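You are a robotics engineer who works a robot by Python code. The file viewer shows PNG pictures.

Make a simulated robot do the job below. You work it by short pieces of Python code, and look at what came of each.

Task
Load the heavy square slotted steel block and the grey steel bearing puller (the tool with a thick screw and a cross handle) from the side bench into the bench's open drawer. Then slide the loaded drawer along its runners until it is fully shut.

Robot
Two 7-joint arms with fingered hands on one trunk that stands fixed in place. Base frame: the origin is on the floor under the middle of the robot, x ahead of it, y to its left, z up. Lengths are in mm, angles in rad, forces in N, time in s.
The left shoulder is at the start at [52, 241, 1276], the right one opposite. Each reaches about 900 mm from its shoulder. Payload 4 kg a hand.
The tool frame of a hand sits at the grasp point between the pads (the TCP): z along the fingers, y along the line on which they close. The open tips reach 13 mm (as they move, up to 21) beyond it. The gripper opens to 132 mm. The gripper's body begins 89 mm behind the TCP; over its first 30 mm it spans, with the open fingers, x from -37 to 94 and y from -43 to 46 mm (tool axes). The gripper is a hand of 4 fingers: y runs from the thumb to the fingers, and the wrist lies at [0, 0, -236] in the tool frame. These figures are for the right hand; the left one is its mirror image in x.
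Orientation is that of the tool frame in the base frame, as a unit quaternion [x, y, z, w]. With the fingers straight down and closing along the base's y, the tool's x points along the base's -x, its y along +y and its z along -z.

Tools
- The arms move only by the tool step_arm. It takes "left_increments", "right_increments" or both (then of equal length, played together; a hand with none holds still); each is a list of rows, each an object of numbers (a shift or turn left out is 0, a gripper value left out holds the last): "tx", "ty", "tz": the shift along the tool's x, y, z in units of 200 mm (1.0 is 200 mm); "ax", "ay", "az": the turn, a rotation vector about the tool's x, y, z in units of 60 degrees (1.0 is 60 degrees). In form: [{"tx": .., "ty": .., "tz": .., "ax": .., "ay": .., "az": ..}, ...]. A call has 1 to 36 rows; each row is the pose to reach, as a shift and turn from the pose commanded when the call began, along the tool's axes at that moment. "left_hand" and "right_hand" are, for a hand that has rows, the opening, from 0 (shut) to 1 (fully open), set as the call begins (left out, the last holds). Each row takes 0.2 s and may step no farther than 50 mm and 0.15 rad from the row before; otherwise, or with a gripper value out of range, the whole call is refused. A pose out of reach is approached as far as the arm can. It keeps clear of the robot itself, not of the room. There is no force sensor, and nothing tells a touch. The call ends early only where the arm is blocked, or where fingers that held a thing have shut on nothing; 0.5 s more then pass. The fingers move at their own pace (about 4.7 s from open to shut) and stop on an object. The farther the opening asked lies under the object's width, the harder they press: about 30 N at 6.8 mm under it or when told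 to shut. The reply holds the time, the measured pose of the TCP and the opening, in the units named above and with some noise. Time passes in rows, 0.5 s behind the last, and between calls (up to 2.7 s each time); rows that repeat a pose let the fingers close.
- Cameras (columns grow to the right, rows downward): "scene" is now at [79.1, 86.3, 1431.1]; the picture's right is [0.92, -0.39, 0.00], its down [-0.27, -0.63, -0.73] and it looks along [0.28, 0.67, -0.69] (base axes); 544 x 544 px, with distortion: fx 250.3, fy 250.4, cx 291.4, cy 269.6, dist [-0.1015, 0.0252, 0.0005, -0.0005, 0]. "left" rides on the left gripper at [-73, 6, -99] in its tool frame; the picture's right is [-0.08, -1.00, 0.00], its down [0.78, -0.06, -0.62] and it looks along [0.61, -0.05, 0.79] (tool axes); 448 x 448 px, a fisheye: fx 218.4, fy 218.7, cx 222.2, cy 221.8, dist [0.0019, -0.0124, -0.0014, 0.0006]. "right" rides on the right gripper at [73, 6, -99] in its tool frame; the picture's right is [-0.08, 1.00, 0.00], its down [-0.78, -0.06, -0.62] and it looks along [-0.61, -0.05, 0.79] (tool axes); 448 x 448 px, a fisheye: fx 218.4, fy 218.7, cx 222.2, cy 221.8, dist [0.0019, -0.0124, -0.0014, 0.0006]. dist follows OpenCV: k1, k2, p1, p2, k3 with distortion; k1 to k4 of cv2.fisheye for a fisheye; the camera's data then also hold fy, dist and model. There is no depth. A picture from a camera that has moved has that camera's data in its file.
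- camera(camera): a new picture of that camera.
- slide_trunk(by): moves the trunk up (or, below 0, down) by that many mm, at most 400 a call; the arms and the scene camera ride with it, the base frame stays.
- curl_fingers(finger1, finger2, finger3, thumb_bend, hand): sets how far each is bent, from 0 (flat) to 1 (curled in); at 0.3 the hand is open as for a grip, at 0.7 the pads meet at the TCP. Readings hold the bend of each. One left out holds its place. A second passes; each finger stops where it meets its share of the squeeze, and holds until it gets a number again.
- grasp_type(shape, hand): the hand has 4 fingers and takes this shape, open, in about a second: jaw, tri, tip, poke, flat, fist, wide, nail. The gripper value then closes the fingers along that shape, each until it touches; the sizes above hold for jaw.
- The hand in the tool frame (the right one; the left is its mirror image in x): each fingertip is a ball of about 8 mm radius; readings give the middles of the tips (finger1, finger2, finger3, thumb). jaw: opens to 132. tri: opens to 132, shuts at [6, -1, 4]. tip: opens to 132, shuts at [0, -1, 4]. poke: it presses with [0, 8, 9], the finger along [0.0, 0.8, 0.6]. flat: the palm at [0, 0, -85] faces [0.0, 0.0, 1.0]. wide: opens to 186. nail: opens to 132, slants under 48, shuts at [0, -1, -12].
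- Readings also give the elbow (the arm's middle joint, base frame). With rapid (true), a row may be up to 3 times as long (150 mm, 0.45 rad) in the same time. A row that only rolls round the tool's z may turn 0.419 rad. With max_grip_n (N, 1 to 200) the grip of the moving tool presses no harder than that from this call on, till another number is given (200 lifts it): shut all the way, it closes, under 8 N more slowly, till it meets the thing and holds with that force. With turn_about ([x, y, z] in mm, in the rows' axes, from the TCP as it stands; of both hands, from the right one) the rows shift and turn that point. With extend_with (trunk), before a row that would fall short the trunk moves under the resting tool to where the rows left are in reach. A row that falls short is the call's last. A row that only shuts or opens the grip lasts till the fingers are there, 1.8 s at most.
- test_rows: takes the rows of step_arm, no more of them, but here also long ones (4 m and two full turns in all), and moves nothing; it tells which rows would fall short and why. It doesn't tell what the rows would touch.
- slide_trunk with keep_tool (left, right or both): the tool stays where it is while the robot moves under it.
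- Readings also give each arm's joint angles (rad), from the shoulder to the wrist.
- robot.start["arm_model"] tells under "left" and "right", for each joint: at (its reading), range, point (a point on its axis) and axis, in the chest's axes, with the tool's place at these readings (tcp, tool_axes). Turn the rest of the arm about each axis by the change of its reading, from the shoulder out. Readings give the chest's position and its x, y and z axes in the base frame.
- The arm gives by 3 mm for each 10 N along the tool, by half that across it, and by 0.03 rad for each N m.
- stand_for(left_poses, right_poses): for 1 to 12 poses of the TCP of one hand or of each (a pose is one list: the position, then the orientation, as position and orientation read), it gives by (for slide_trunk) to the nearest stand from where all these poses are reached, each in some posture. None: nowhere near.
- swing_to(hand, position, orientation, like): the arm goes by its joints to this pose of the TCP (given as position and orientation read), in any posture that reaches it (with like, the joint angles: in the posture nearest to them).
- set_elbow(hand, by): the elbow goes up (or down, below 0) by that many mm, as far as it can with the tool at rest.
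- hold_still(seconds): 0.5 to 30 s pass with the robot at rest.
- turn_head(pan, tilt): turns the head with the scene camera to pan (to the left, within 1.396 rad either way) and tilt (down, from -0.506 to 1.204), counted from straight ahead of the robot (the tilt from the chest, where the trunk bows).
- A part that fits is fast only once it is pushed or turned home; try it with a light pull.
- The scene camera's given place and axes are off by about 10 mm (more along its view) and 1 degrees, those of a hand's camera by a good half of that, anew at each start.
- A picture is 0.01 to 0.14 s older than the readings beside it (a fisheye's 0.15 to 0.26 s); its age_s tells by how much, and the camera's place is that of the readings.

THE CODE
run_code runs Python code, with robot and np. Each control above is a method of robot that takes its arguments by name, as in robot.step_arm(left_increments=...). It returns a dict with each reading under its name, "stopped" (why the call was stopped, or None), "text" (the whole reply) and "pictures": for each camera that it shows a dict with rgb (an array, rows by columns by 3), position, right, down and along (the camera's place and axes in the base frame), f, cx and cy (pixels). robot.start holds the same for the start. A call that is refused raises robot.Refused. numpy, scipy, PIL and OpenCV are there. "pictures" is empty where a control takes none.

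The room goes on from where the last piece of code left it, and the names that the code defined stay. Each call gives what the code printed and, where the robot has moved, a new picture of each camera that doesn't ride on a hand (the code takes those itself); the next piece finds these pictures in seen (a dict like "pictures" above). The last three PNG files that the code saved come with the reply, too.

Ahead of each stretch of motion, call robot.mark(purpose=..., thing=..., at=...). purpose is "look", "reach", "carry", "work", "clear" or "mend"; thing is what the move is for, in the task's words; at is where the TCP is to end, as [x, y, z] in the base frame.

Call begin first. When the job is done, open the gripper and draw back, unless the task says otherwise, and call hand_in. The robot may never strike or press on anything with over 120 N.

Request:
begin()

```text
The code runs in /workdir/runs/start0.
time: 0.0
left_position: [355.2, 478.4, 1142.2]
left_orientation: [0.0, 1.0, 0.0, 0.0]
left_grip_width: 131.8
left_shape: jaw
left_bend: [0.3, 0.3, 0.3, 0.3]
left_fingertips: [[-22.2, 74.8, 5.4], [0.8, 73.6, 5.0], [23.4, 74.4, 5.2], [0.1, -75.1, 3.9]]
left_joint angles: [2.606, -0.068, -0.887, 2.035, 0.6, -0.883, 0.368]
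left_elbow: [245.2, 240.9, 1559.9]
right_position: [460.3, 19.3, 1189.4]
right_orientation: [0.0, 1.0, 0.0, -0.001]
right_grip_width: 131.7
right_shape: jaw
right_bend: [0.3, 0.3, 0.3, 0.3]
right_fingertips: [[22.6, 74.2, 4.7], [0.5, 74.1, 4.3], [-23.3, 74.1, 4.6], [0.6, -75.9, 4.3]]
right_joint angles: [2.555, -0.068, 0.75, 1.585, -0.394, -1.094, -0.7]
right_elbow: [261.0, -196.7, 1546.0]
trunk travel left (down, up): [-287.0, 64.0]
chest position: [31.5, 0.0, 1277.5]
chest axes: [[1.0, 0.0002, -0.0075], [-0.0002, 1.0, 0.0], [0.0075, 0.0, 1.0]]
head pan, tilt: [1.171, 0.756]
at 0 s; pictures: scene
```

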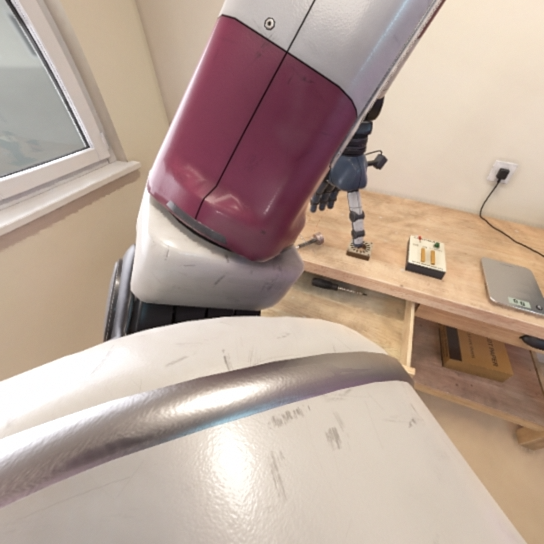

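```python
from PIL import Image
import json
print({k:v for k,v in robot.start.items() if k not in ('pictures','text')})
def save(p,name,scale=2):
    im=Image.fromarray(p['rgb']); im=im.resize((im.width*scale,im.height*scale),Image.LANCZOS); im.save(name)
P={}
for c in ['scene','left','right']:
    r=robot.camera(camera=c)
    p=r['pictures'][c]; P[c]=p
    print(c,{k:v for k,v in p.items() if k!='rgb'})
    save(p,c+'.png')
```

```text
{'stopped': None, 'time': 0.0, 'left_position': [355.2, 478.4, 1142.2], 'left_orientation': [0.0, 1.0, 0.0, 0.0], 'left_grip_width': 131.8, 'left_shape': 'jaw', 'left_bend': [0.3, 0.3, 0.3, 0.3], 'left_fingertips': [[-22.2, 74.8, 5.4], [0.8, 73.6, 5.0], [23.4, 74.4, 5.2], [0.1, -75.1, 3.9]], 'left_joint angles': [2.606, -0.068, -0.887, 2.035, 0.6, -0.883, 0.368], 'left_elbow': [245.2, 240.9, 1559.9], 'right_position': [460.3, 19.3, 1189.4], 'right_orientation': [0.0, 1.0, 0.0, -0.001], 'right_grip_width': 131.7, 'right_shape': 'jaw', 'right_bend': [0.3, 0.3, 0.3, 0.3], 'right_fingertips': [[22.6, 74.2, 4.7], [0.5, 74.1, 4.3], [-23.3, 74.1, 4.6], [0.6, -75.9, 4.3]], 'right_joint angles': [2.555, -0.068, 0.75, 1.585, -0.394, -1.094, -0.7], 'right_elbow': [261.0, -196.7, 1546.0], 'trunk travel left (down, up)': [-287.0, 64.0], 'chest position': [31.5, 0.0, 1277.5], 'chest axes': [[1.0, 0.0002, -0.0075], [-0.0002, 1.0, 0.0], [0.0075, 0.0, 1.0]], 'head pan, tilt': [1.171, 0.756], 'arm_model': {'left': {'at': [2.6063, -0.06789, -0.88593, 2.03488, 0.60039, -0.88383, 0.36809], 'range': [[-1.15192, 2.96706], [-0.40143, 2.56563], [-2.56563, 2.56563], [0.03491, 2.51327], [-2.86234, 2.86234], [-2.00713, 2.00713], [-3.00197, 3.00197]], 'point': [[20.0, 170.2, 0.0], [20.0, 241.2, 0.0], [72.4, 234.2, 88.4], [212.0, 241.4, 286.1], [262.3, 323.2, 241.6],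 [323.2, 478.6, 105.4], [323.7, 478.6, 50.4]], 'axis': [[0.0, -1.0, 0.0], [-0.8601, 0.0, 0.5101], [-0.5089, 0.0679, -0.8582], [-0.6442, 0.6312, 0.432], [-0.2829, -0.7214, 0.6322], [0.933, -0.3598, 0.007], [-0.0074, 0.0, 1.0]], 'slides': [False, False, False, False, False, False, False], 'tcp': [325.0, 478.6, -131.0], 'tool_axes': [[-1.0, -0.0001, -0.0074], [-0.0001, 1.0, -0.0001], [0.0074, 0.0, -1.0]]}, 'right': {'at': [2.55446, -0.06789, 0.75119, 1.58476, -0.39427, -1.09345, -0.69935], 'range': [[-1.15192, 2.96706], [-0.40143, 2.56563], [-2.56563, 2.56563], [0.03491, 2.51327], [-2.86234, 2.86234], [-2.00713, 2.00713], [-3.00197, 3.00197]], 'point': [[20.0, -170.2, 0.0], [20.0, -241.2, 0.0], [76.9, -234.2, 85.5], [227.4, -197.2, 271.6], [302.8, -125.9, 250.5], [426.7, 20.5, 152.5], [427.1, 20.5, 97.5]], 'axis': [[0.0, -1.0, 0.0], [0.8325, 0.0, -0.554], [0.5527, 0.0678, 0.8306], [-0.5957, 0.7292, 0.3369], [0.575, 0.6799, -0.455], [0.7654, -0.6435, 0.0057], [0.0075, 0.0001, -1.0]], 'slides': [False, False, False, False, False, False, False], 'tcp': [428.4, 20.6, -83.8], 'tool_axes': [[-1.0, -0.0002, -0.0075], [-0.0002, 1.0, 0.0001], [0.0075, 0.0001, -1.0]]}}}
scene {'position': array([  79.1,   86.3, 1431.1]), 'right': array([ 0.9214, -0.3887,  0.    ]), 'down': array([-0.2665, -0.6319, -0.7278]), 'along': array([ 0.2829,  0.6706, -0.6858]), 'f': 250.3, 'cx': 291.4, 'cy': 269.6, 'fy': 250.4, 'dist': array([-0.1015,  0.0252,  0.0005, -0.0005,  0.    ]), 'model': 'radial', 'age_s': 0.025}
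left {'position': array([ 428.3,  484.3, 1241.6]), 'right': array([ 7.72e-02, -9.97e-01, -8.00e-04]), 'down': array([-0.7849, -0.0613,  0.6165]), 'along': array([-0.6147, -0.0469, -0.7873]), 'f': 218.4, 'cx': 222.2, 'cy': 221.8, 'fy': 218.7, 'dist': array([ 0.0019, -0.0124, -0.0014,  0.0006]), 'model': 'fisheye', 'age_s': 0.224}
right {'position': array([ 386.3,   25.3, 1285.8]), 'right': array([ 7.73e-02,  9.97e-01, -9.00e-04]), 'down': array([ 0.7841, -0.0602,  0.6177]), 'along': array([ 0.6159, -0.0485, -0.7864]), 'f': 218.4, 'cx': 222.2, 'cy': 221.8, 'fy': 218.7, 'dist': array([ 0.0019, -0.0124, -0.0014,  0.0006]), 'model': 'fisheye', 'age_s': 0.218}
at 0 s; pictures: scene.png, left.png, right.png
```

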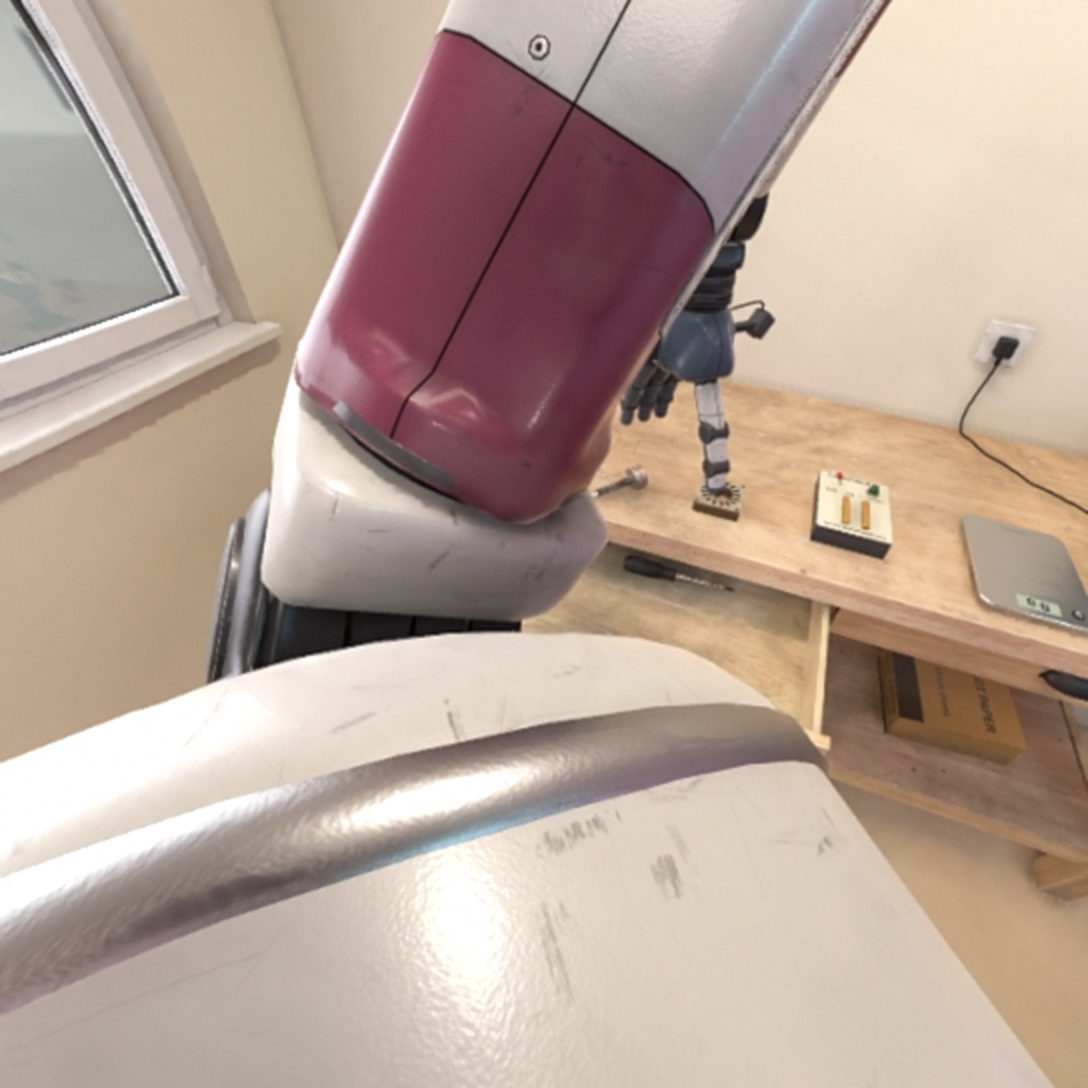

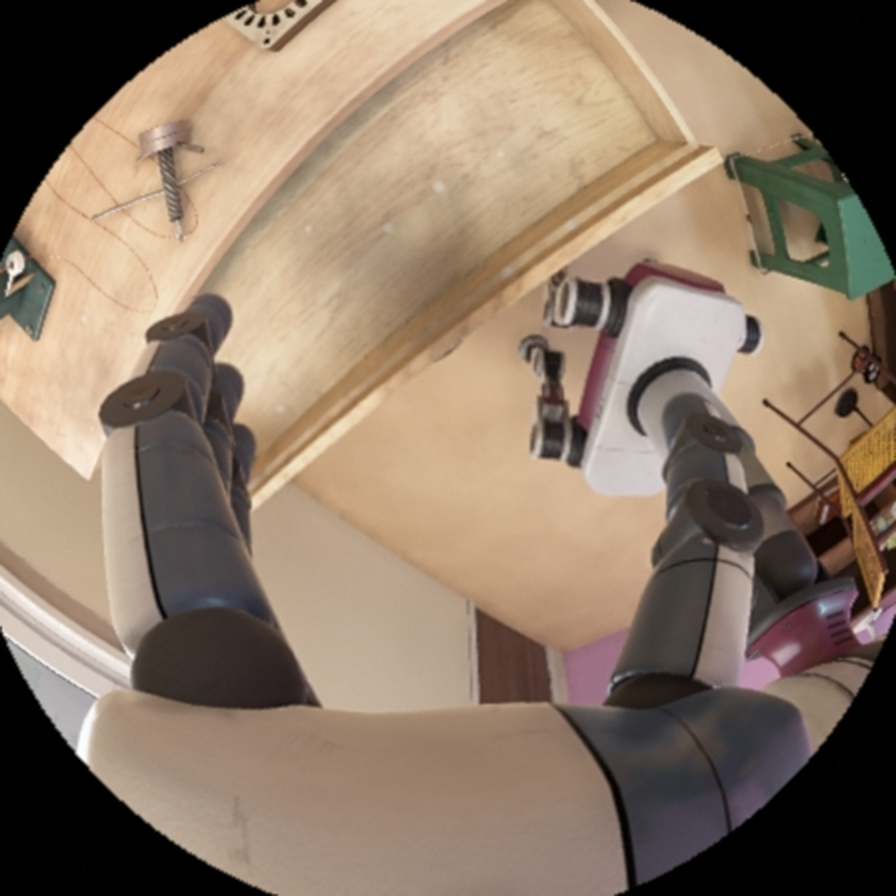

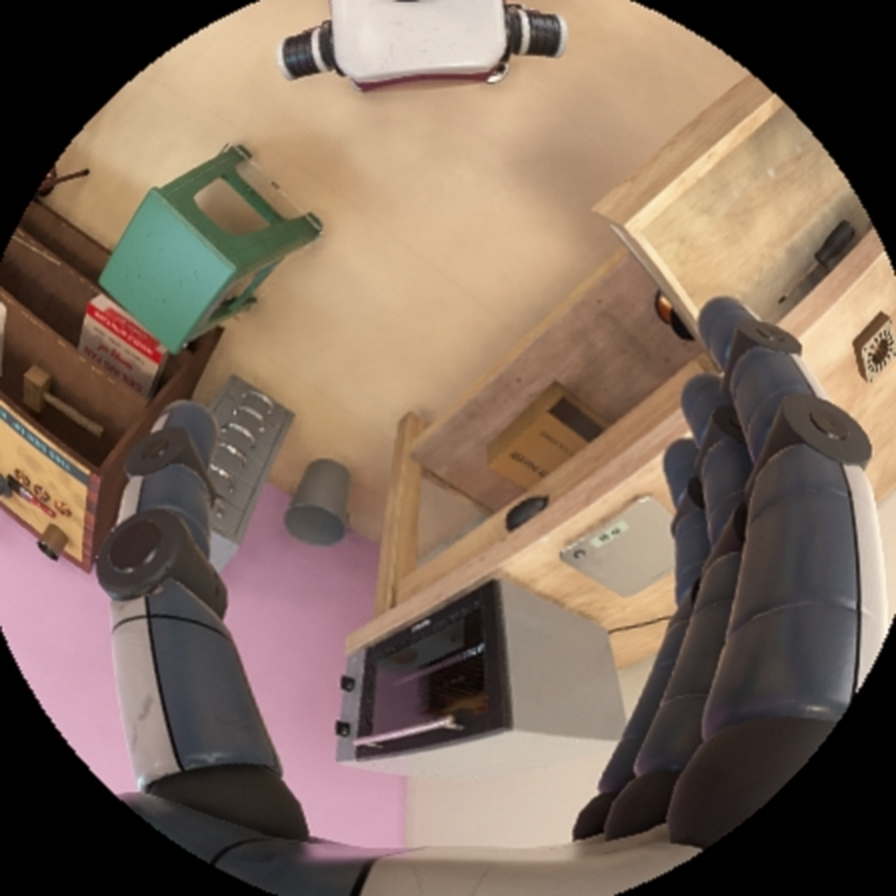

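```python
import cv2
from scipy.spatial.transform import Rotation as R
def ray(p,u,v):
    K=np.array([[p['f'],0,p['cx']],[0,p['fy'],p['cy']],[0,0,1.]])
    pt=np.array([[[u,v]]],float)
    if p['model']=='fisheye':
        xd=(u-p['cx'])/p['f']; yd=(v-p['cy'])/p['fy']; td=np.hypot(xd,yd); k=p['dist']; t=td
        for i in range(20):
            t=td/(1+k[0]*t**2+k[1]*t**4+k[2]*t**6+k[3]*t**8)
        d=np.array([np.sin(t)*xd/td,np.sin(t)*yd/td,np.cos(t)])
    else:
        x,y=cv2.undistortPointsIter(pt,K,np.array(p['dist']),None,None,(3,100,1e-9))[0,0]
        d=np.array([x,y,1.])
    d=d[0]*np.array(p['right'])+d[1]*np.array(p['down'])+d[2]*np.array(p['along'])
    return np.array(p['position'],float),d/np.linalg.norm(d)
def proj(p,X):
    X=np.atleast_2d(np.array(X,float))-p['position']
    c=np.stack([X@p['right'],X@p['down'],X@p['along']],1)
    k=p['dist']
    if p['model']=='fisheye':
        r=np.hypot(c[:,0],c[:,1]); t=np.arctan2(r,c[:,2]); td=t*(1+k[0]*t**2+k[1]*t**4+k[2]*t**6+k[3]*t**8)
        x=td*c[:,0]/np.maximum(r,1e-9); y=td*c[:,1]/np.maximum(r,1e-9)
    else:
        a=c[:,0]/c[:,2]; b=c[:,1]/c[:,2]; r2=a*a+b*b; g=1+k[0]*r2+k[1]*r2**2+k[4]*r2**3
        x=a*g+2*k[2]*a*b+k[3]*(r2+2*a*a); y=b*g+k[2]*(r2+2*b*b)+2*k[3]*a*b
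        x=np.where(c[:,2]>0,x,-1e3)
    return np.stack([x*p['f']+p['cx'],y*p['fy']+p['cy']],1)
def onz(p,u,v,z):
    o,d=ray(p,u,v); return o+d*(z-o[2])/d[2]
def tri(*obs):
    A=np.zeros((3,3));b=np.zeros(3);rs=[]
    for p,u,v in obs:
        o,d=ray(p,u,v); M=np.eye(3)-np.outer(d,d); A+=M;b+=M@o; rs.append((o,M))
    X=np.linalg.solve(A,b)
    return X.round(1),[round(float(np.linalg.norm(M@(X-o))),1) for o,M in rs]
def crop(p,box,name,s=8,grid=10):
    x0,y0,x1,y1=box
    im=cv2.resize(p['rgb'][y0:y1,x0:x1],None,fx=s,fy=s,interpolation=cv2.INTER_CUBIC).copy()
    for x in range((x0//grid+1)*grid,x1,grid):
        X=int((x-x0+.5)*s); cv2.line(im,(X,0),(X,8),(255,0,0),1); cv2.putText(im,str(x),(X-12,22),0,.4,(0,0,255),1)
    for y in range((y0//grid+1)*grid,y1,grid):
        Y=int((y-y0+.5)*s); cv2.line(im,(0,Y),(8,Y),(255,0,0),1); cv2.putText(im,str(y),(10,Y+4),0,.4,(0,0,255),1)
    Image.fromarray(im).save(name)
def ortho(p,z,xr,yr,name,res=1.0,grid=50):
    xs=np.arange(xr[0],xr[1],res); ys=np.arange(yr[1],yr[0],-res)
    XX,YY=np.meshgrid(xs,ys); uv=proj(p,np.stack([XX.ravel(),YY.ravel(),np.full(XX.size,z)],1))
    im=cv2.remap(p['rgb'],uv[:,0].reshape(XX.shape).astype('f4'),uv[:,1].reshape(XX.shape).astype('f4'),cv2.INTER_CUBIC)
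    for x in range(int(np.ceil(xr[0]/grid))*grid,int(xr[1]),grid):
        X=int((x-xr[0])/res); cv2.putText(im,str(x),(X-12,12),0,.4,(0,0,255),1)
        for y in range(int(np.ceil(yr[0]/grid))*grid,int(yr[1]),grid):
            Y=int((yr[1]-y)/res); cv2.drawMarker(im,(X,Y),(255,0,0),cv2.MARKER_CROSS,5,1)
    for y in range(int(np.ceil(yr[0]/grid))*grid,int(yr[1]),grid):
        Y=int((yr[1]-y)/res); cv2.putText(im,str(y),(0,Y+4),0,.4,(0,0,255),1)
    if name: Image.fromarray(im).save(name)
    return im
crop(P['scene'],(280,210,440,390),'a.png',6)
crop(P['left'],(20,0,190,150),'b.png',6)
crop(P['right'],(280,20,448,220),'c.png',5)
```

```text
at 0 s; pictures: a.png, b.png, c.png
```

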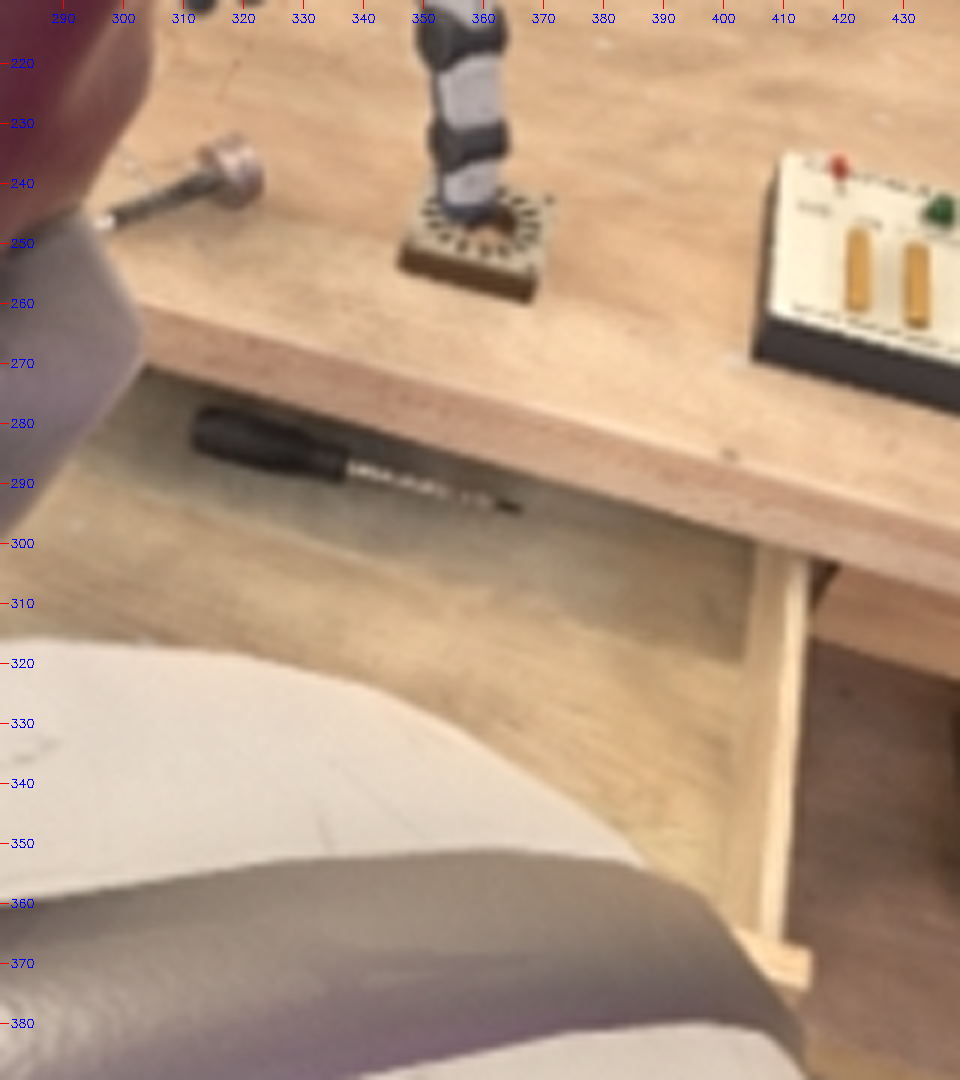

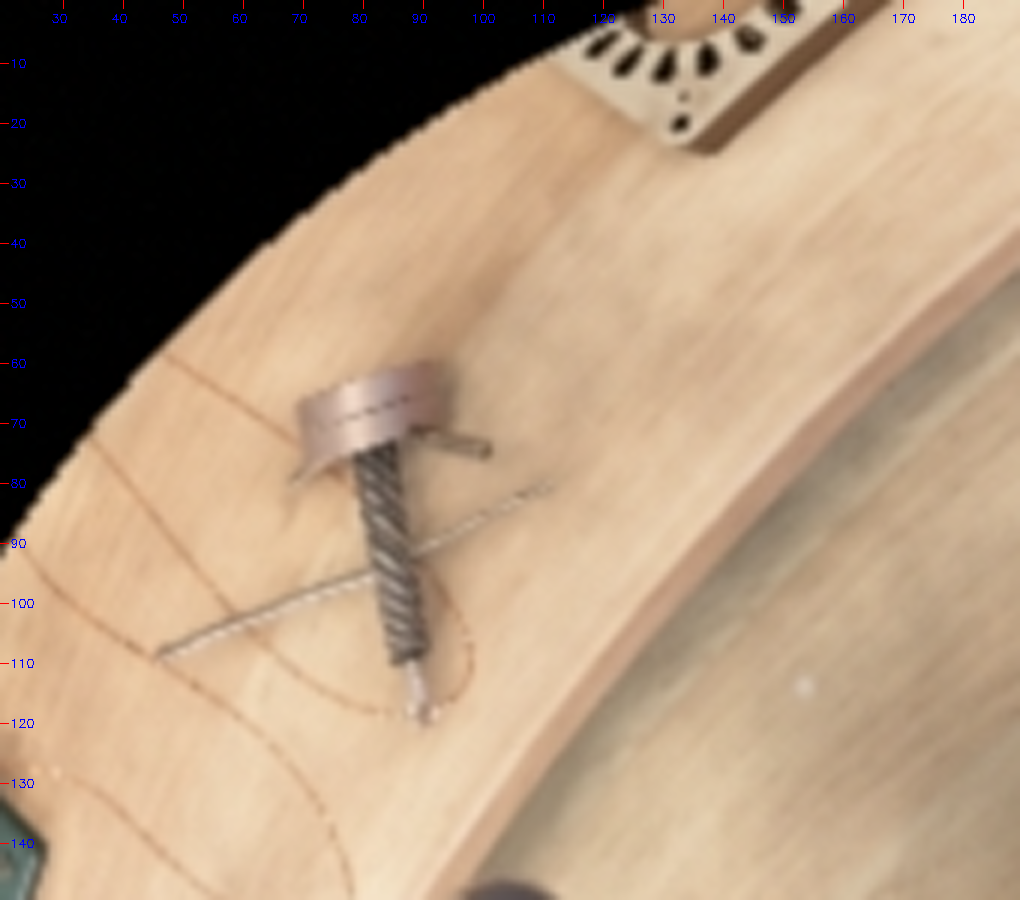

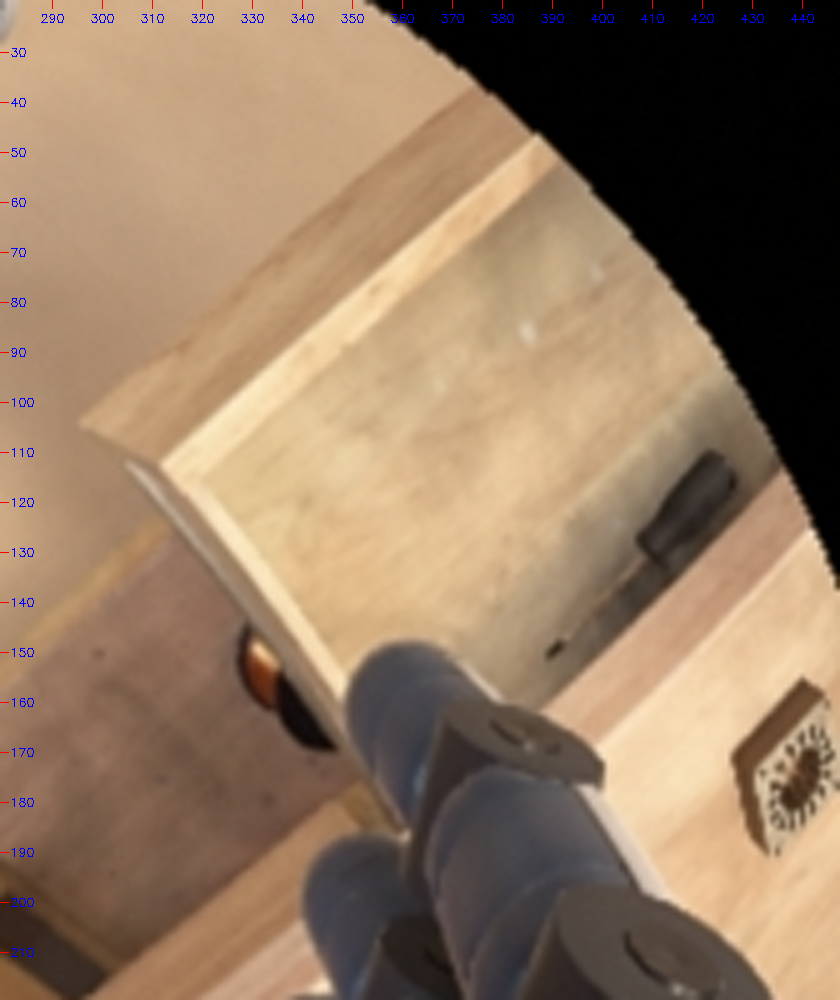

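```python
S,L,Rr=P['scene'],P['left'],P['right']
print('block FL bottom',tri((S,346,254),(L,138,25),(Rr,440,155.5)), tri((S,346,254),(L,138,25)))
print('block FR bottom',tri((S,368,259.7),(Rr,426,171)))
print('puller head',tri((S,318.5,238),(L,82,67.5)))
print('puller screw end',tri((S,299,246),(L,87.5,109.5)))
print('drawer corner',tri((S,414.5,374),(Rr,311.5,112.5),(L,361,79)))
print('spot',tri((Rr,385,86),(L,219.5,93)), tri((Rr,399,74),(L,194,114)))
crop(L,(250,0,400,130),'a.png',6)
crop(L,(90,130,280,270),'b.png',5)
```

```text
block FL bottom (array([513.2, 622.4, 887. ]), [6.1, 9.0, 5.7]) (array([523.5, 631.7, 868.7]), [5.1, 5.1])
block FR bottom (array([558.8, 563.5, 891.6]), [3.9, 3.9])
puller head (array([461.6, 729.5, 887.9]), [4.2, 4.2])
puller screw end (array([380.6, 726.8, 878.4]), [2.2, 2.2])
drawer corner (array([474.6, 209.5, 819.6]), [5.0, 10.0, 12.9])
spot (array([379. , 488.3, 730.7]), [10.6, 10.6]) (array([325.9, 543.1, 732.9]), [10.9, 10.9])
at 0 s; pictures: a.png, b.png
```

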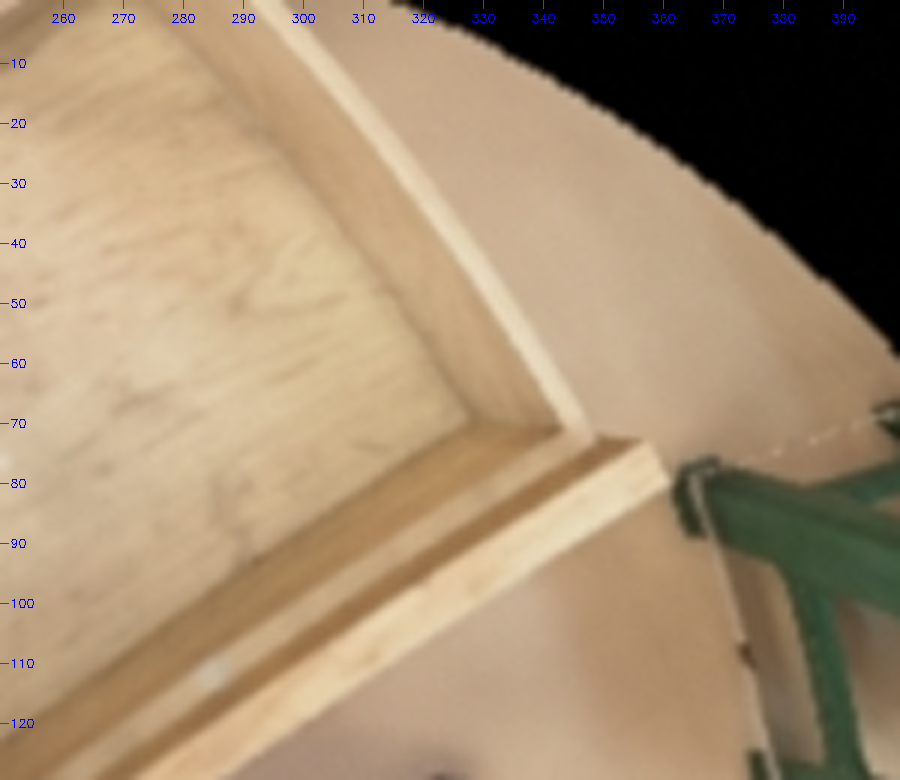

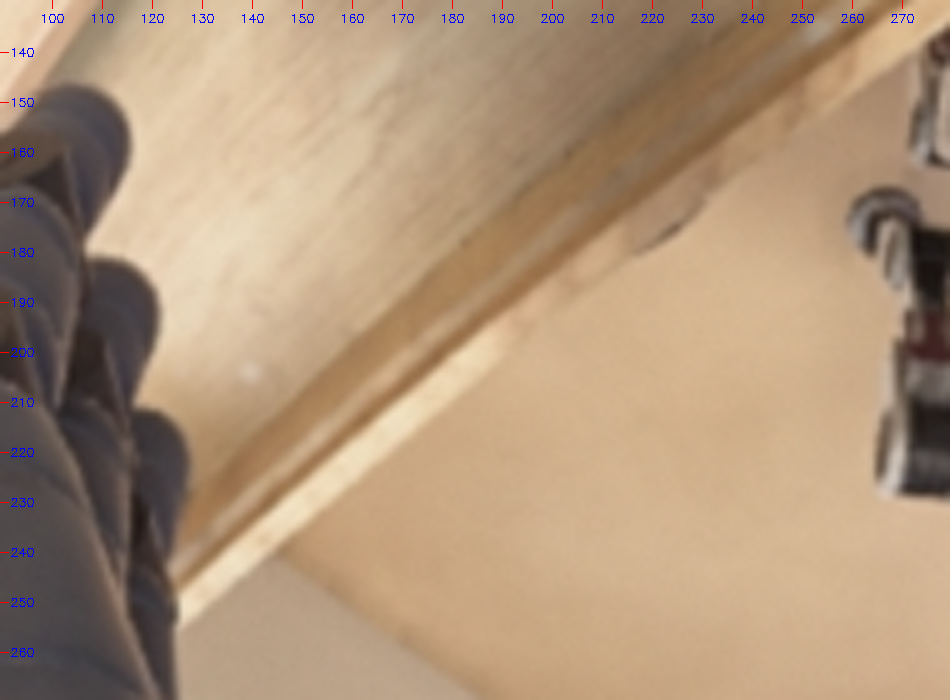

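```python
ortho(L,875,(-200,900),(100,1100),'a.png',1.1,100)
ortho(S,875,(-200,900),(100,1100),'b.png',1.1,100)
ortho(Rr,875,(-200,900),(100,1100),'c.png',1.1,100)
```

```text
at 0 s; pictures: a.png, b.png, c.png
```

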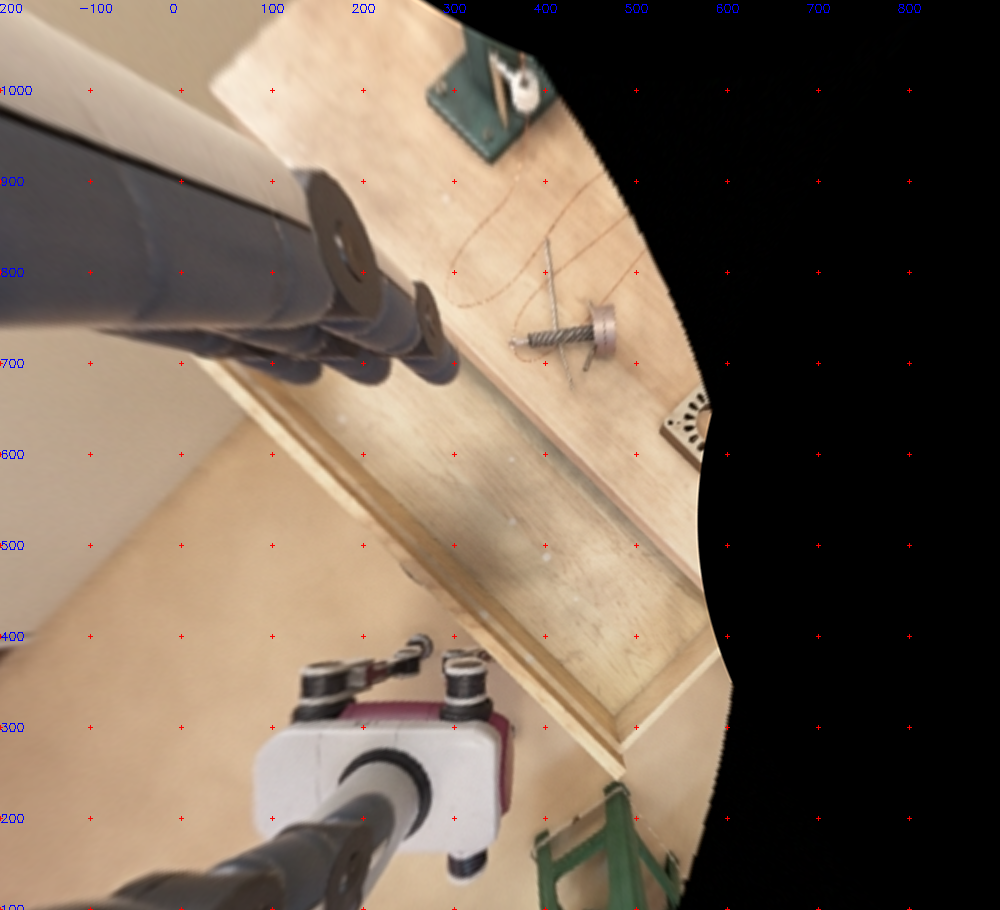

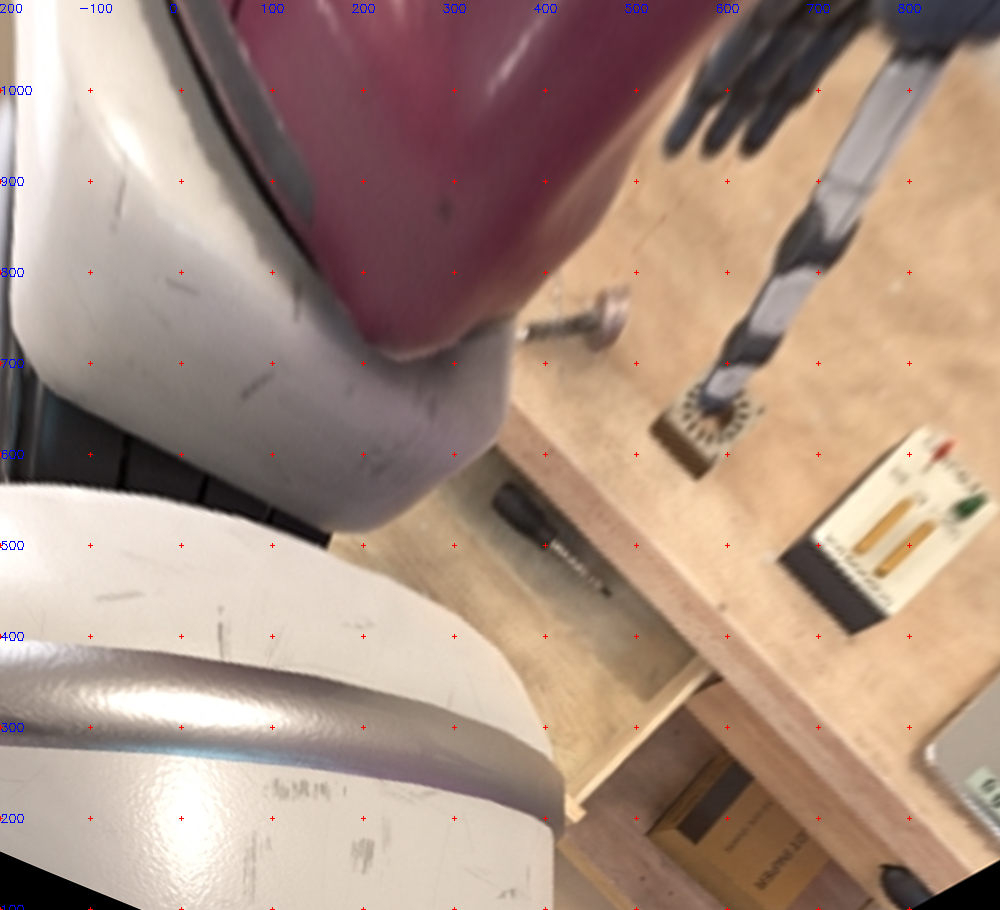

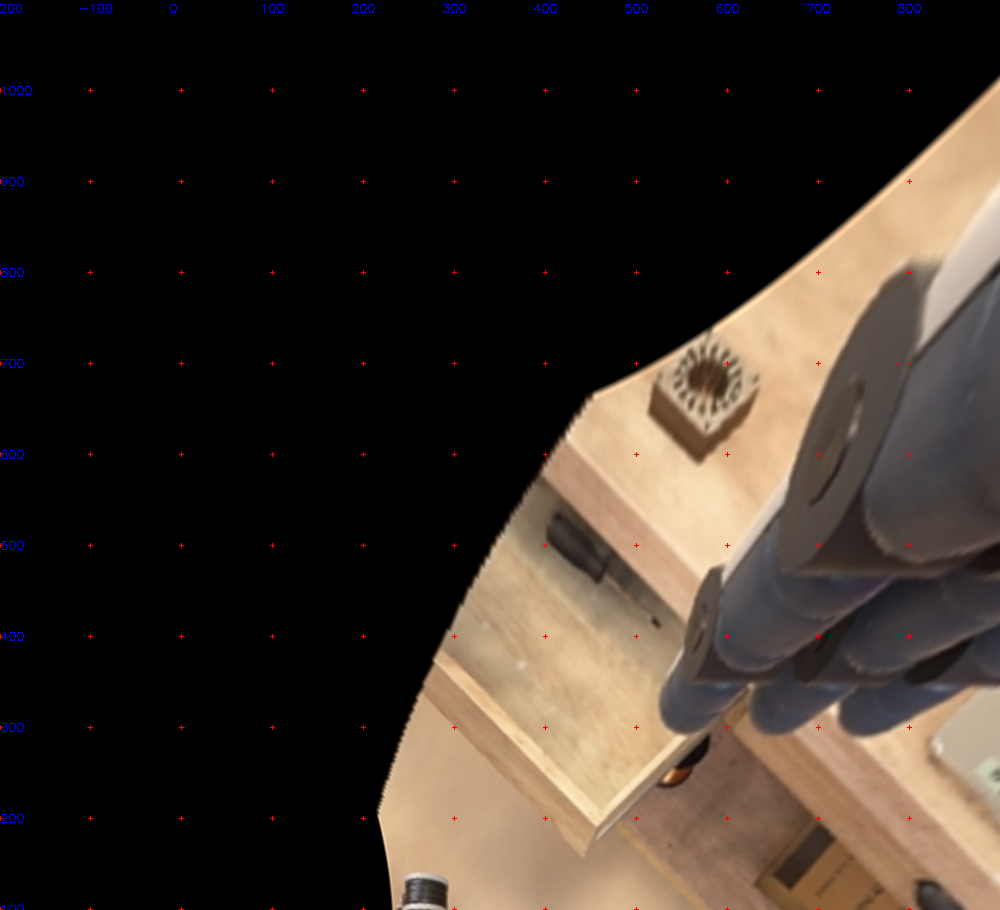

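```python
U=np.array([1,1,0])/2**.5; V=np.array([-1,1,0])/2**.5; Z=np.array([0,0,1.])
def B(u,v,z): return U*u+V*v+Z*z
def toB(X): X=np.array(X); return np.array([X@U,X@V,X[2]]).round(1)
def Rd(yaw): return R.from_euler('z',yaw,degrees=True)*R.from_quat([0,1,0,0])
def pose(p,r): return [float(a) for a in p]+[float(a) for a in r.as_quat()]
def rows_from(p0,r0,poses):
    out=[]
    for p,r in poses:
        t=r0.inv().apply(np.array(p)-p0)/200; a=(r0.inv()*r).as_rotvec()/np.radians(60)
        out.append(dict(tx=float(t[0]),ty=float(t[1]),tz=float(t[2]),ax=float(a[0]),ay=float(a[1]),az=float(a[2])))
    return out
print(toB([572,632,0]),toB([455,730,0]))
for name,ps in dict(block=[pose([572,632,890],Rd(45)),pose([572,632,990],Rd(45))],puller=[pose([455,730,900],Rd(5)),pose([455,730,1000],Rd(5))],drawer=[pose(B(610,20,750),Rd(45)),pose(B(610,250,750),Rd(45))]).items():
    print(name,robot.stand_for(left_poses=ps)['text'])
p0=np.array(robot.start['left_position']); r0=R.from_quat(robot.start['left_orientation'])
print(robot.test_rows(left_increments=rows_from(p0,r0,[([520,600,1050],Rd(45)),([572,632,990],Rd(45)),([572,632,890],Rd(45))]))['text'])
```

```text
[851.4  42.4   0. ] [837.9 194.5   0. ]
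block by: -200.0
puller by: -200.0
drawer by: 0.0
left hand would fall short: row 3 (row 3: the arm is stretched; short by 18.0 mm and 0.0 rad; the last pose is in reach with the trunk moved by -150.0 mm; with extend_with the robot looks for a place from which the rows are in reach)
left fingertips at the last pose, as now bent (base frame): [[537.0, 701.0, 886.0], [520.0, 684.0, 886.0], [504.0, 668.0, 886.0], [626.0, 578.0, 887.0]]
at 0 s; pictures: scene
```

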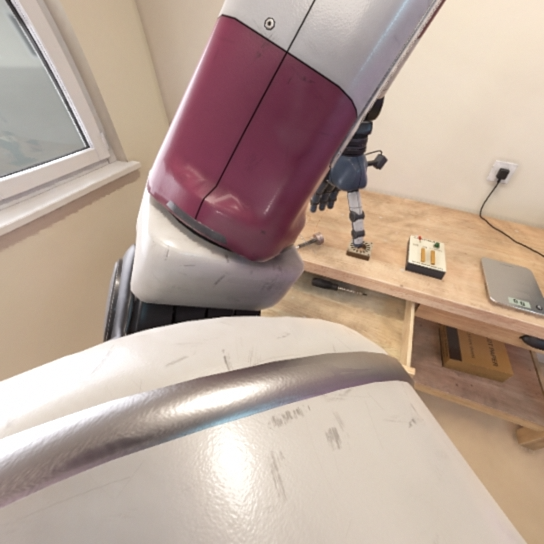

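```python
AM=robot.start['arm_model']['left']
def fk(q,chest_p,chest_ax):
    pts=[np.array(p,float) for p in AM['point']]; ax=[np.array(a,float) for a in AM['axis']]
    Rm=np.eye(3); t=np.zeros(3); J=[]
    for i in range(7):
        J.append(Rm@pts[i]+t)
        Ri=R.from_rotvec(ax[i]/np.linalg.norm(ax[i])*(q[i]-AM['at'][i])).as_matrix()
        t=t+Rm@(pts[i]-Ri@pts[i]); Rm=Rm@Ri
    C=np.array(chest_ax).T
    tcp=C@(Rm@np.array(AM['tcp'])+t)+chest_p
    return tcp,R.from_matrix(C@Rm@np.array(AM['tool_axes']).T),[C@j+chest_p for j in J]
st=robot.start
q=np.array(st['left_joint angles'])
for e in [0.035,0.1,0.2,0.3,0.4,0.6,0.8,2.5]:
    q2=q.copy(); q2[3]=e; _,_,J=fk(q2,st['chest position'],st['chest axes']); print(e,np.linalg.norm(J[5]-J[1]))
for d in [0,20,40,60,100]:
    print(d,robot.stand_for(left_poses=[pose(B(851+d,42,890),Rd(45))])['text'])
from scipy.spatial.transform import Slerp
from scipy.interpolate import PchipInterpolator
cmd={'p':p0.copy(),'r':r0}
def path(wps,step=35,astep=0.12,start=None,ease=True):
    ps=[np.array(cmd['p'] if start is None else start[0],float)]+[np.array(w[0],float) for w in wps]
    rs=[cmd['r'] if start is None else start[1]]+[w[1] for w in wps]
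    s=[0]
    for i in range(1,len(ps)):
        s.append(s[-1]+max(np.linalg.norm(ps[i]-ps[i-1])/step,(rs[i-1].inv()*rs[i]).magnitude()/astep,1e-3))
    s=np.array(s); f=PchipInterpolator(s,np.array(ps)); sl=Slerp(s,R.concatenate(rs))
    n=max(1,int(np.ceil(s[-1]*(1.3 if ease else 1))))
    t=np.arange(1,n+1)/n
    if ease: t=0.5*t+0.5*(3*t**2-2*t**3)
    return [(f(a),sl(a)) for a in np.clip(t*s[-1],0,s[-1])]
def show(r):
    print('t',r['time'],'stopped',r['stopped'],'| pos',r['left_position'],'B',toB(r['left_position']),'q',r['left_orientation'],'w',r['left_grip_width'])
    print('  tips',r['left_fingertips'],'bend',r['left_bend'],'\n  joints',r['left_joint angles'],'elbow',r['left_elbow'],'chest',r['chest position'])
def test(poses): print(len(poses),robot.test_rows(left_increments=rows_from(cmd['p'],cmd['r'],poses))['text'])
def go(poses,**kw):
    global last
    r=robot.step_arm(left_increments=rows_from(cmd['p'],cmd['r'],poses),**kw)
    cmd['p']=np.array(poses[-1][0],float); cmd['r']=poses[-1][1]; last=r; show(r)
    print('  err',(np.array(r['left_position'])-cmd['p']).round(1),(cmd['r'].inv()*R.from_quat(r['left_orientation'])).as_rotvec().round(3))
    return r
def pic(c='left'): return robot.camera(camera=c)['pictures'][c]
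test(path([(B(815,50,1170),Rd(45))]))
```

```text
0.035 660.9818947213515
0.1 662.235168826396
0.2 662.7994245041987
0.3 661.7095879986028
0.4 658.9683974689092
0.6 648.563633764658
0.8 631.68964903906
2.5 267.0249796686872
0 by: -200.0
20 by: -200.0
40 by: -200.0
60 by: None
100 by: None
9 every row is in reach
left fingertips at the last pose, as now bent (base frame): [[506.0, 680.0, 1166.0], [489.0, 664.0, 1166.0], [473.0, 648.0, 1166.0], [595.0, 558.0, 1167.0]]
at 0 s; pictures: scene
```

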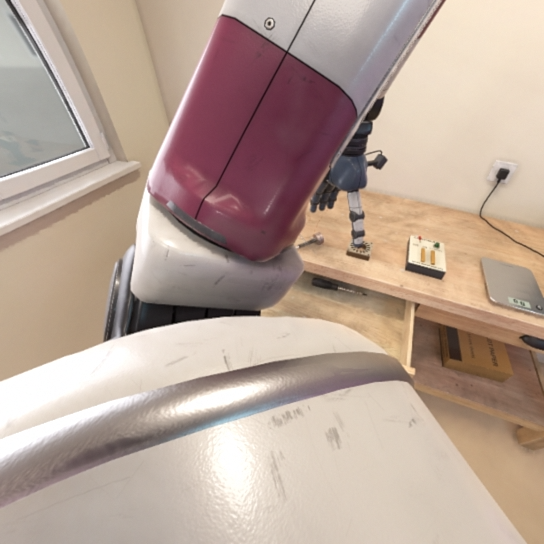

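```python
robot.mark(purpose='reach',thing='heavy square slotted steel block',at=[572,632,892])
r=go(path([(B(820,45,1170),Rd(45))]),left_hand=0.85)
L1=pic(); S1=pic('scene')
save(L1,'a.png')
ortho(L1,875,(100,800),(250,950),'b.png',0.7,50)
```

```text
t 2.3 stopped None | pos [547.7, 612.5, 1169.9] B [ 820.4   45.8 1169.9] q [-0.384, 0.923, 0.0, -0.003] w 111.5
  tips [[-23.6, 63.5, 6.0], [0.8, 63.6, 6.4], [23.1, 64.2, 5.7], [-0.2, -65.2, 4.2]] bend [0.36, 0.36, 0.36, 0.37] 
  joints [2.079, 0.321, -1.0, 0.778, 0.717, -1.477, 1.447] elbow [338.5, 372.0, 1414.1] chest [31.5, -0.1, 1277.5]
  err [-0.3  0.9 -0.1] [-0.002  0.006 -0.003]
at 2 s; pictures: scene, a.png, b.png
```

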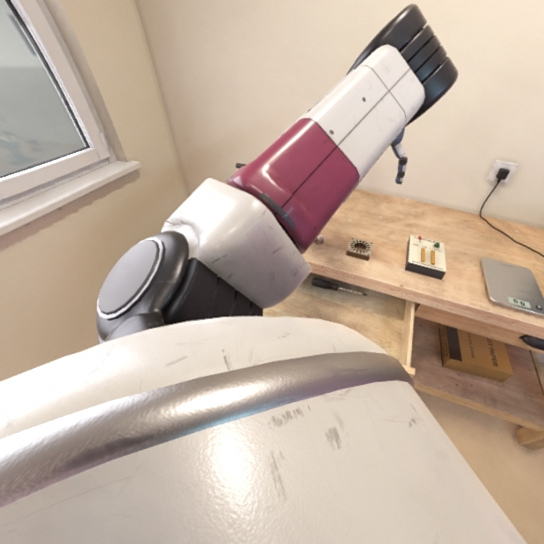

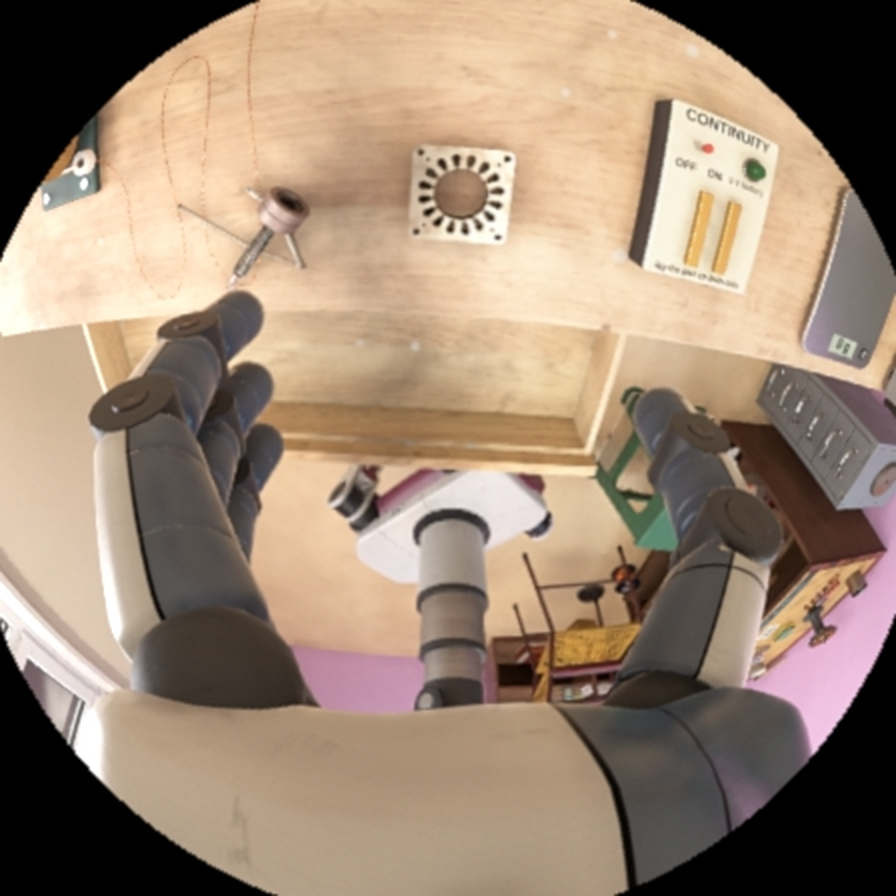

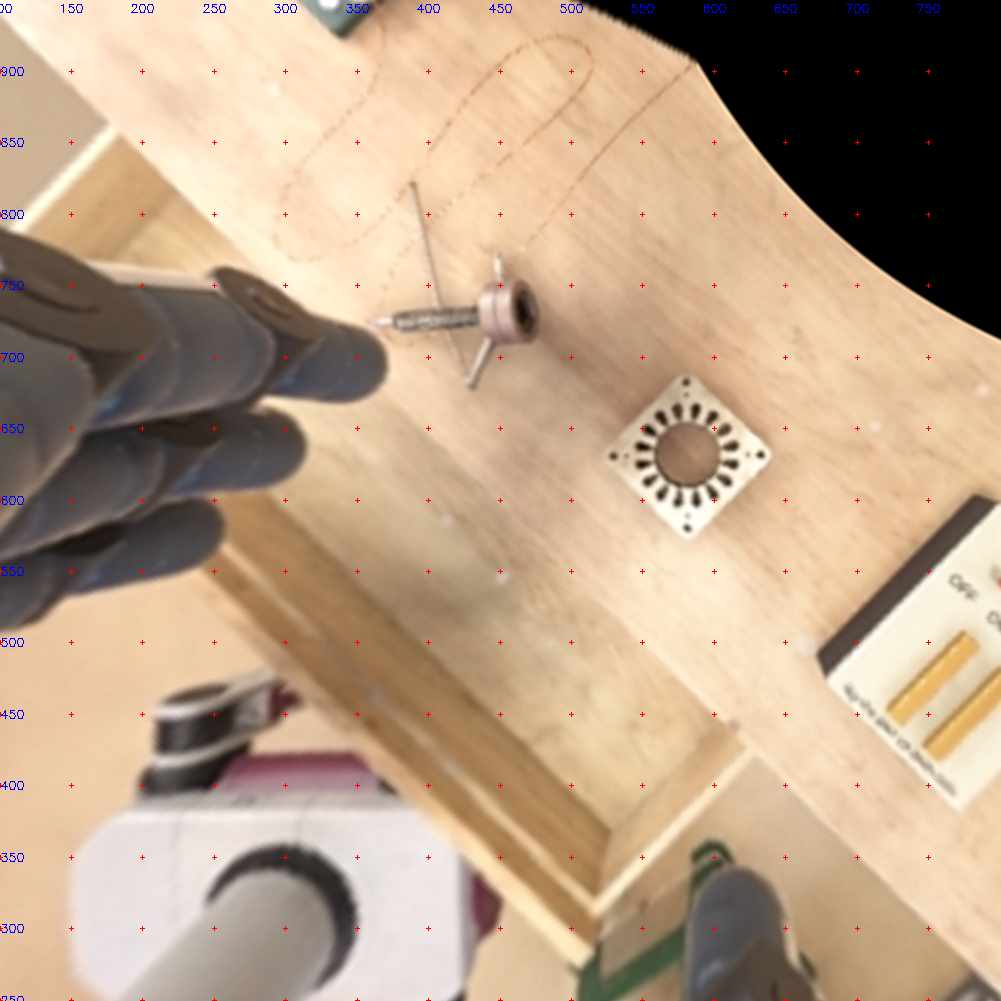

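```python
print('hole',tri((L,133,20),(L1,208,117)))
print('spots',tri((L,219.5,93),(L1,207.3,173.3)),tri((L,194,114),(L1,180,171.3)))
print('handle tip',tri((L,46,108.5),(L1,89.5,103)))
r=robot.slide_trunk(by=-190); show(r); print(r['right_position'],r['chest axes'],r['trunk travel left (down, up)'])
L2=pic(); S2=pic('scene'); R2=pic('right')
save(L2,'a.png'); save(R2,'b.png')
```

```text
hole (array([531.3, 629.3, 892. ]), [1.2, 1.2])
spots (array([386.2, 488.8, 698. ]), [1.2, 1.2]) (array([330.2, 546.5, 696.8]), [0.4, 0.4])
handle tip (array([403.6, 808.8, 904. ]), [0.1, 0.1])
t 5.2 stopped None | pos [548.0, 612.3, 981.9] B [820.5  45.5 981.9] q [-0.382, 0.924, 0.0, 0.001] w 111.5
  tips [[-23.6, 63.5, 6.0], [0.8, 63.6, 6.4], [23.1, 64.2, 5.7], [-0.2, -65.2, 4.2]] bend [0.36, 0.36, 0.36, 0.37] 
  joints [2.754, 0.278, -0.895, 1.271, 0.452, -1.211, 1.337] elbow [377.7, 356.2, 1302.2] chest [122.5, 1.3, 1087.4]
[460.2, 20.7, 1000.5] [[0.9349, 0.0, -0.3549], [0.0, 1.0, 0.0], [0.3549, 0.0, 0.9349]] [-97.0, 254.0]
at 5 s; pictures: scene, a.png, b.png
```

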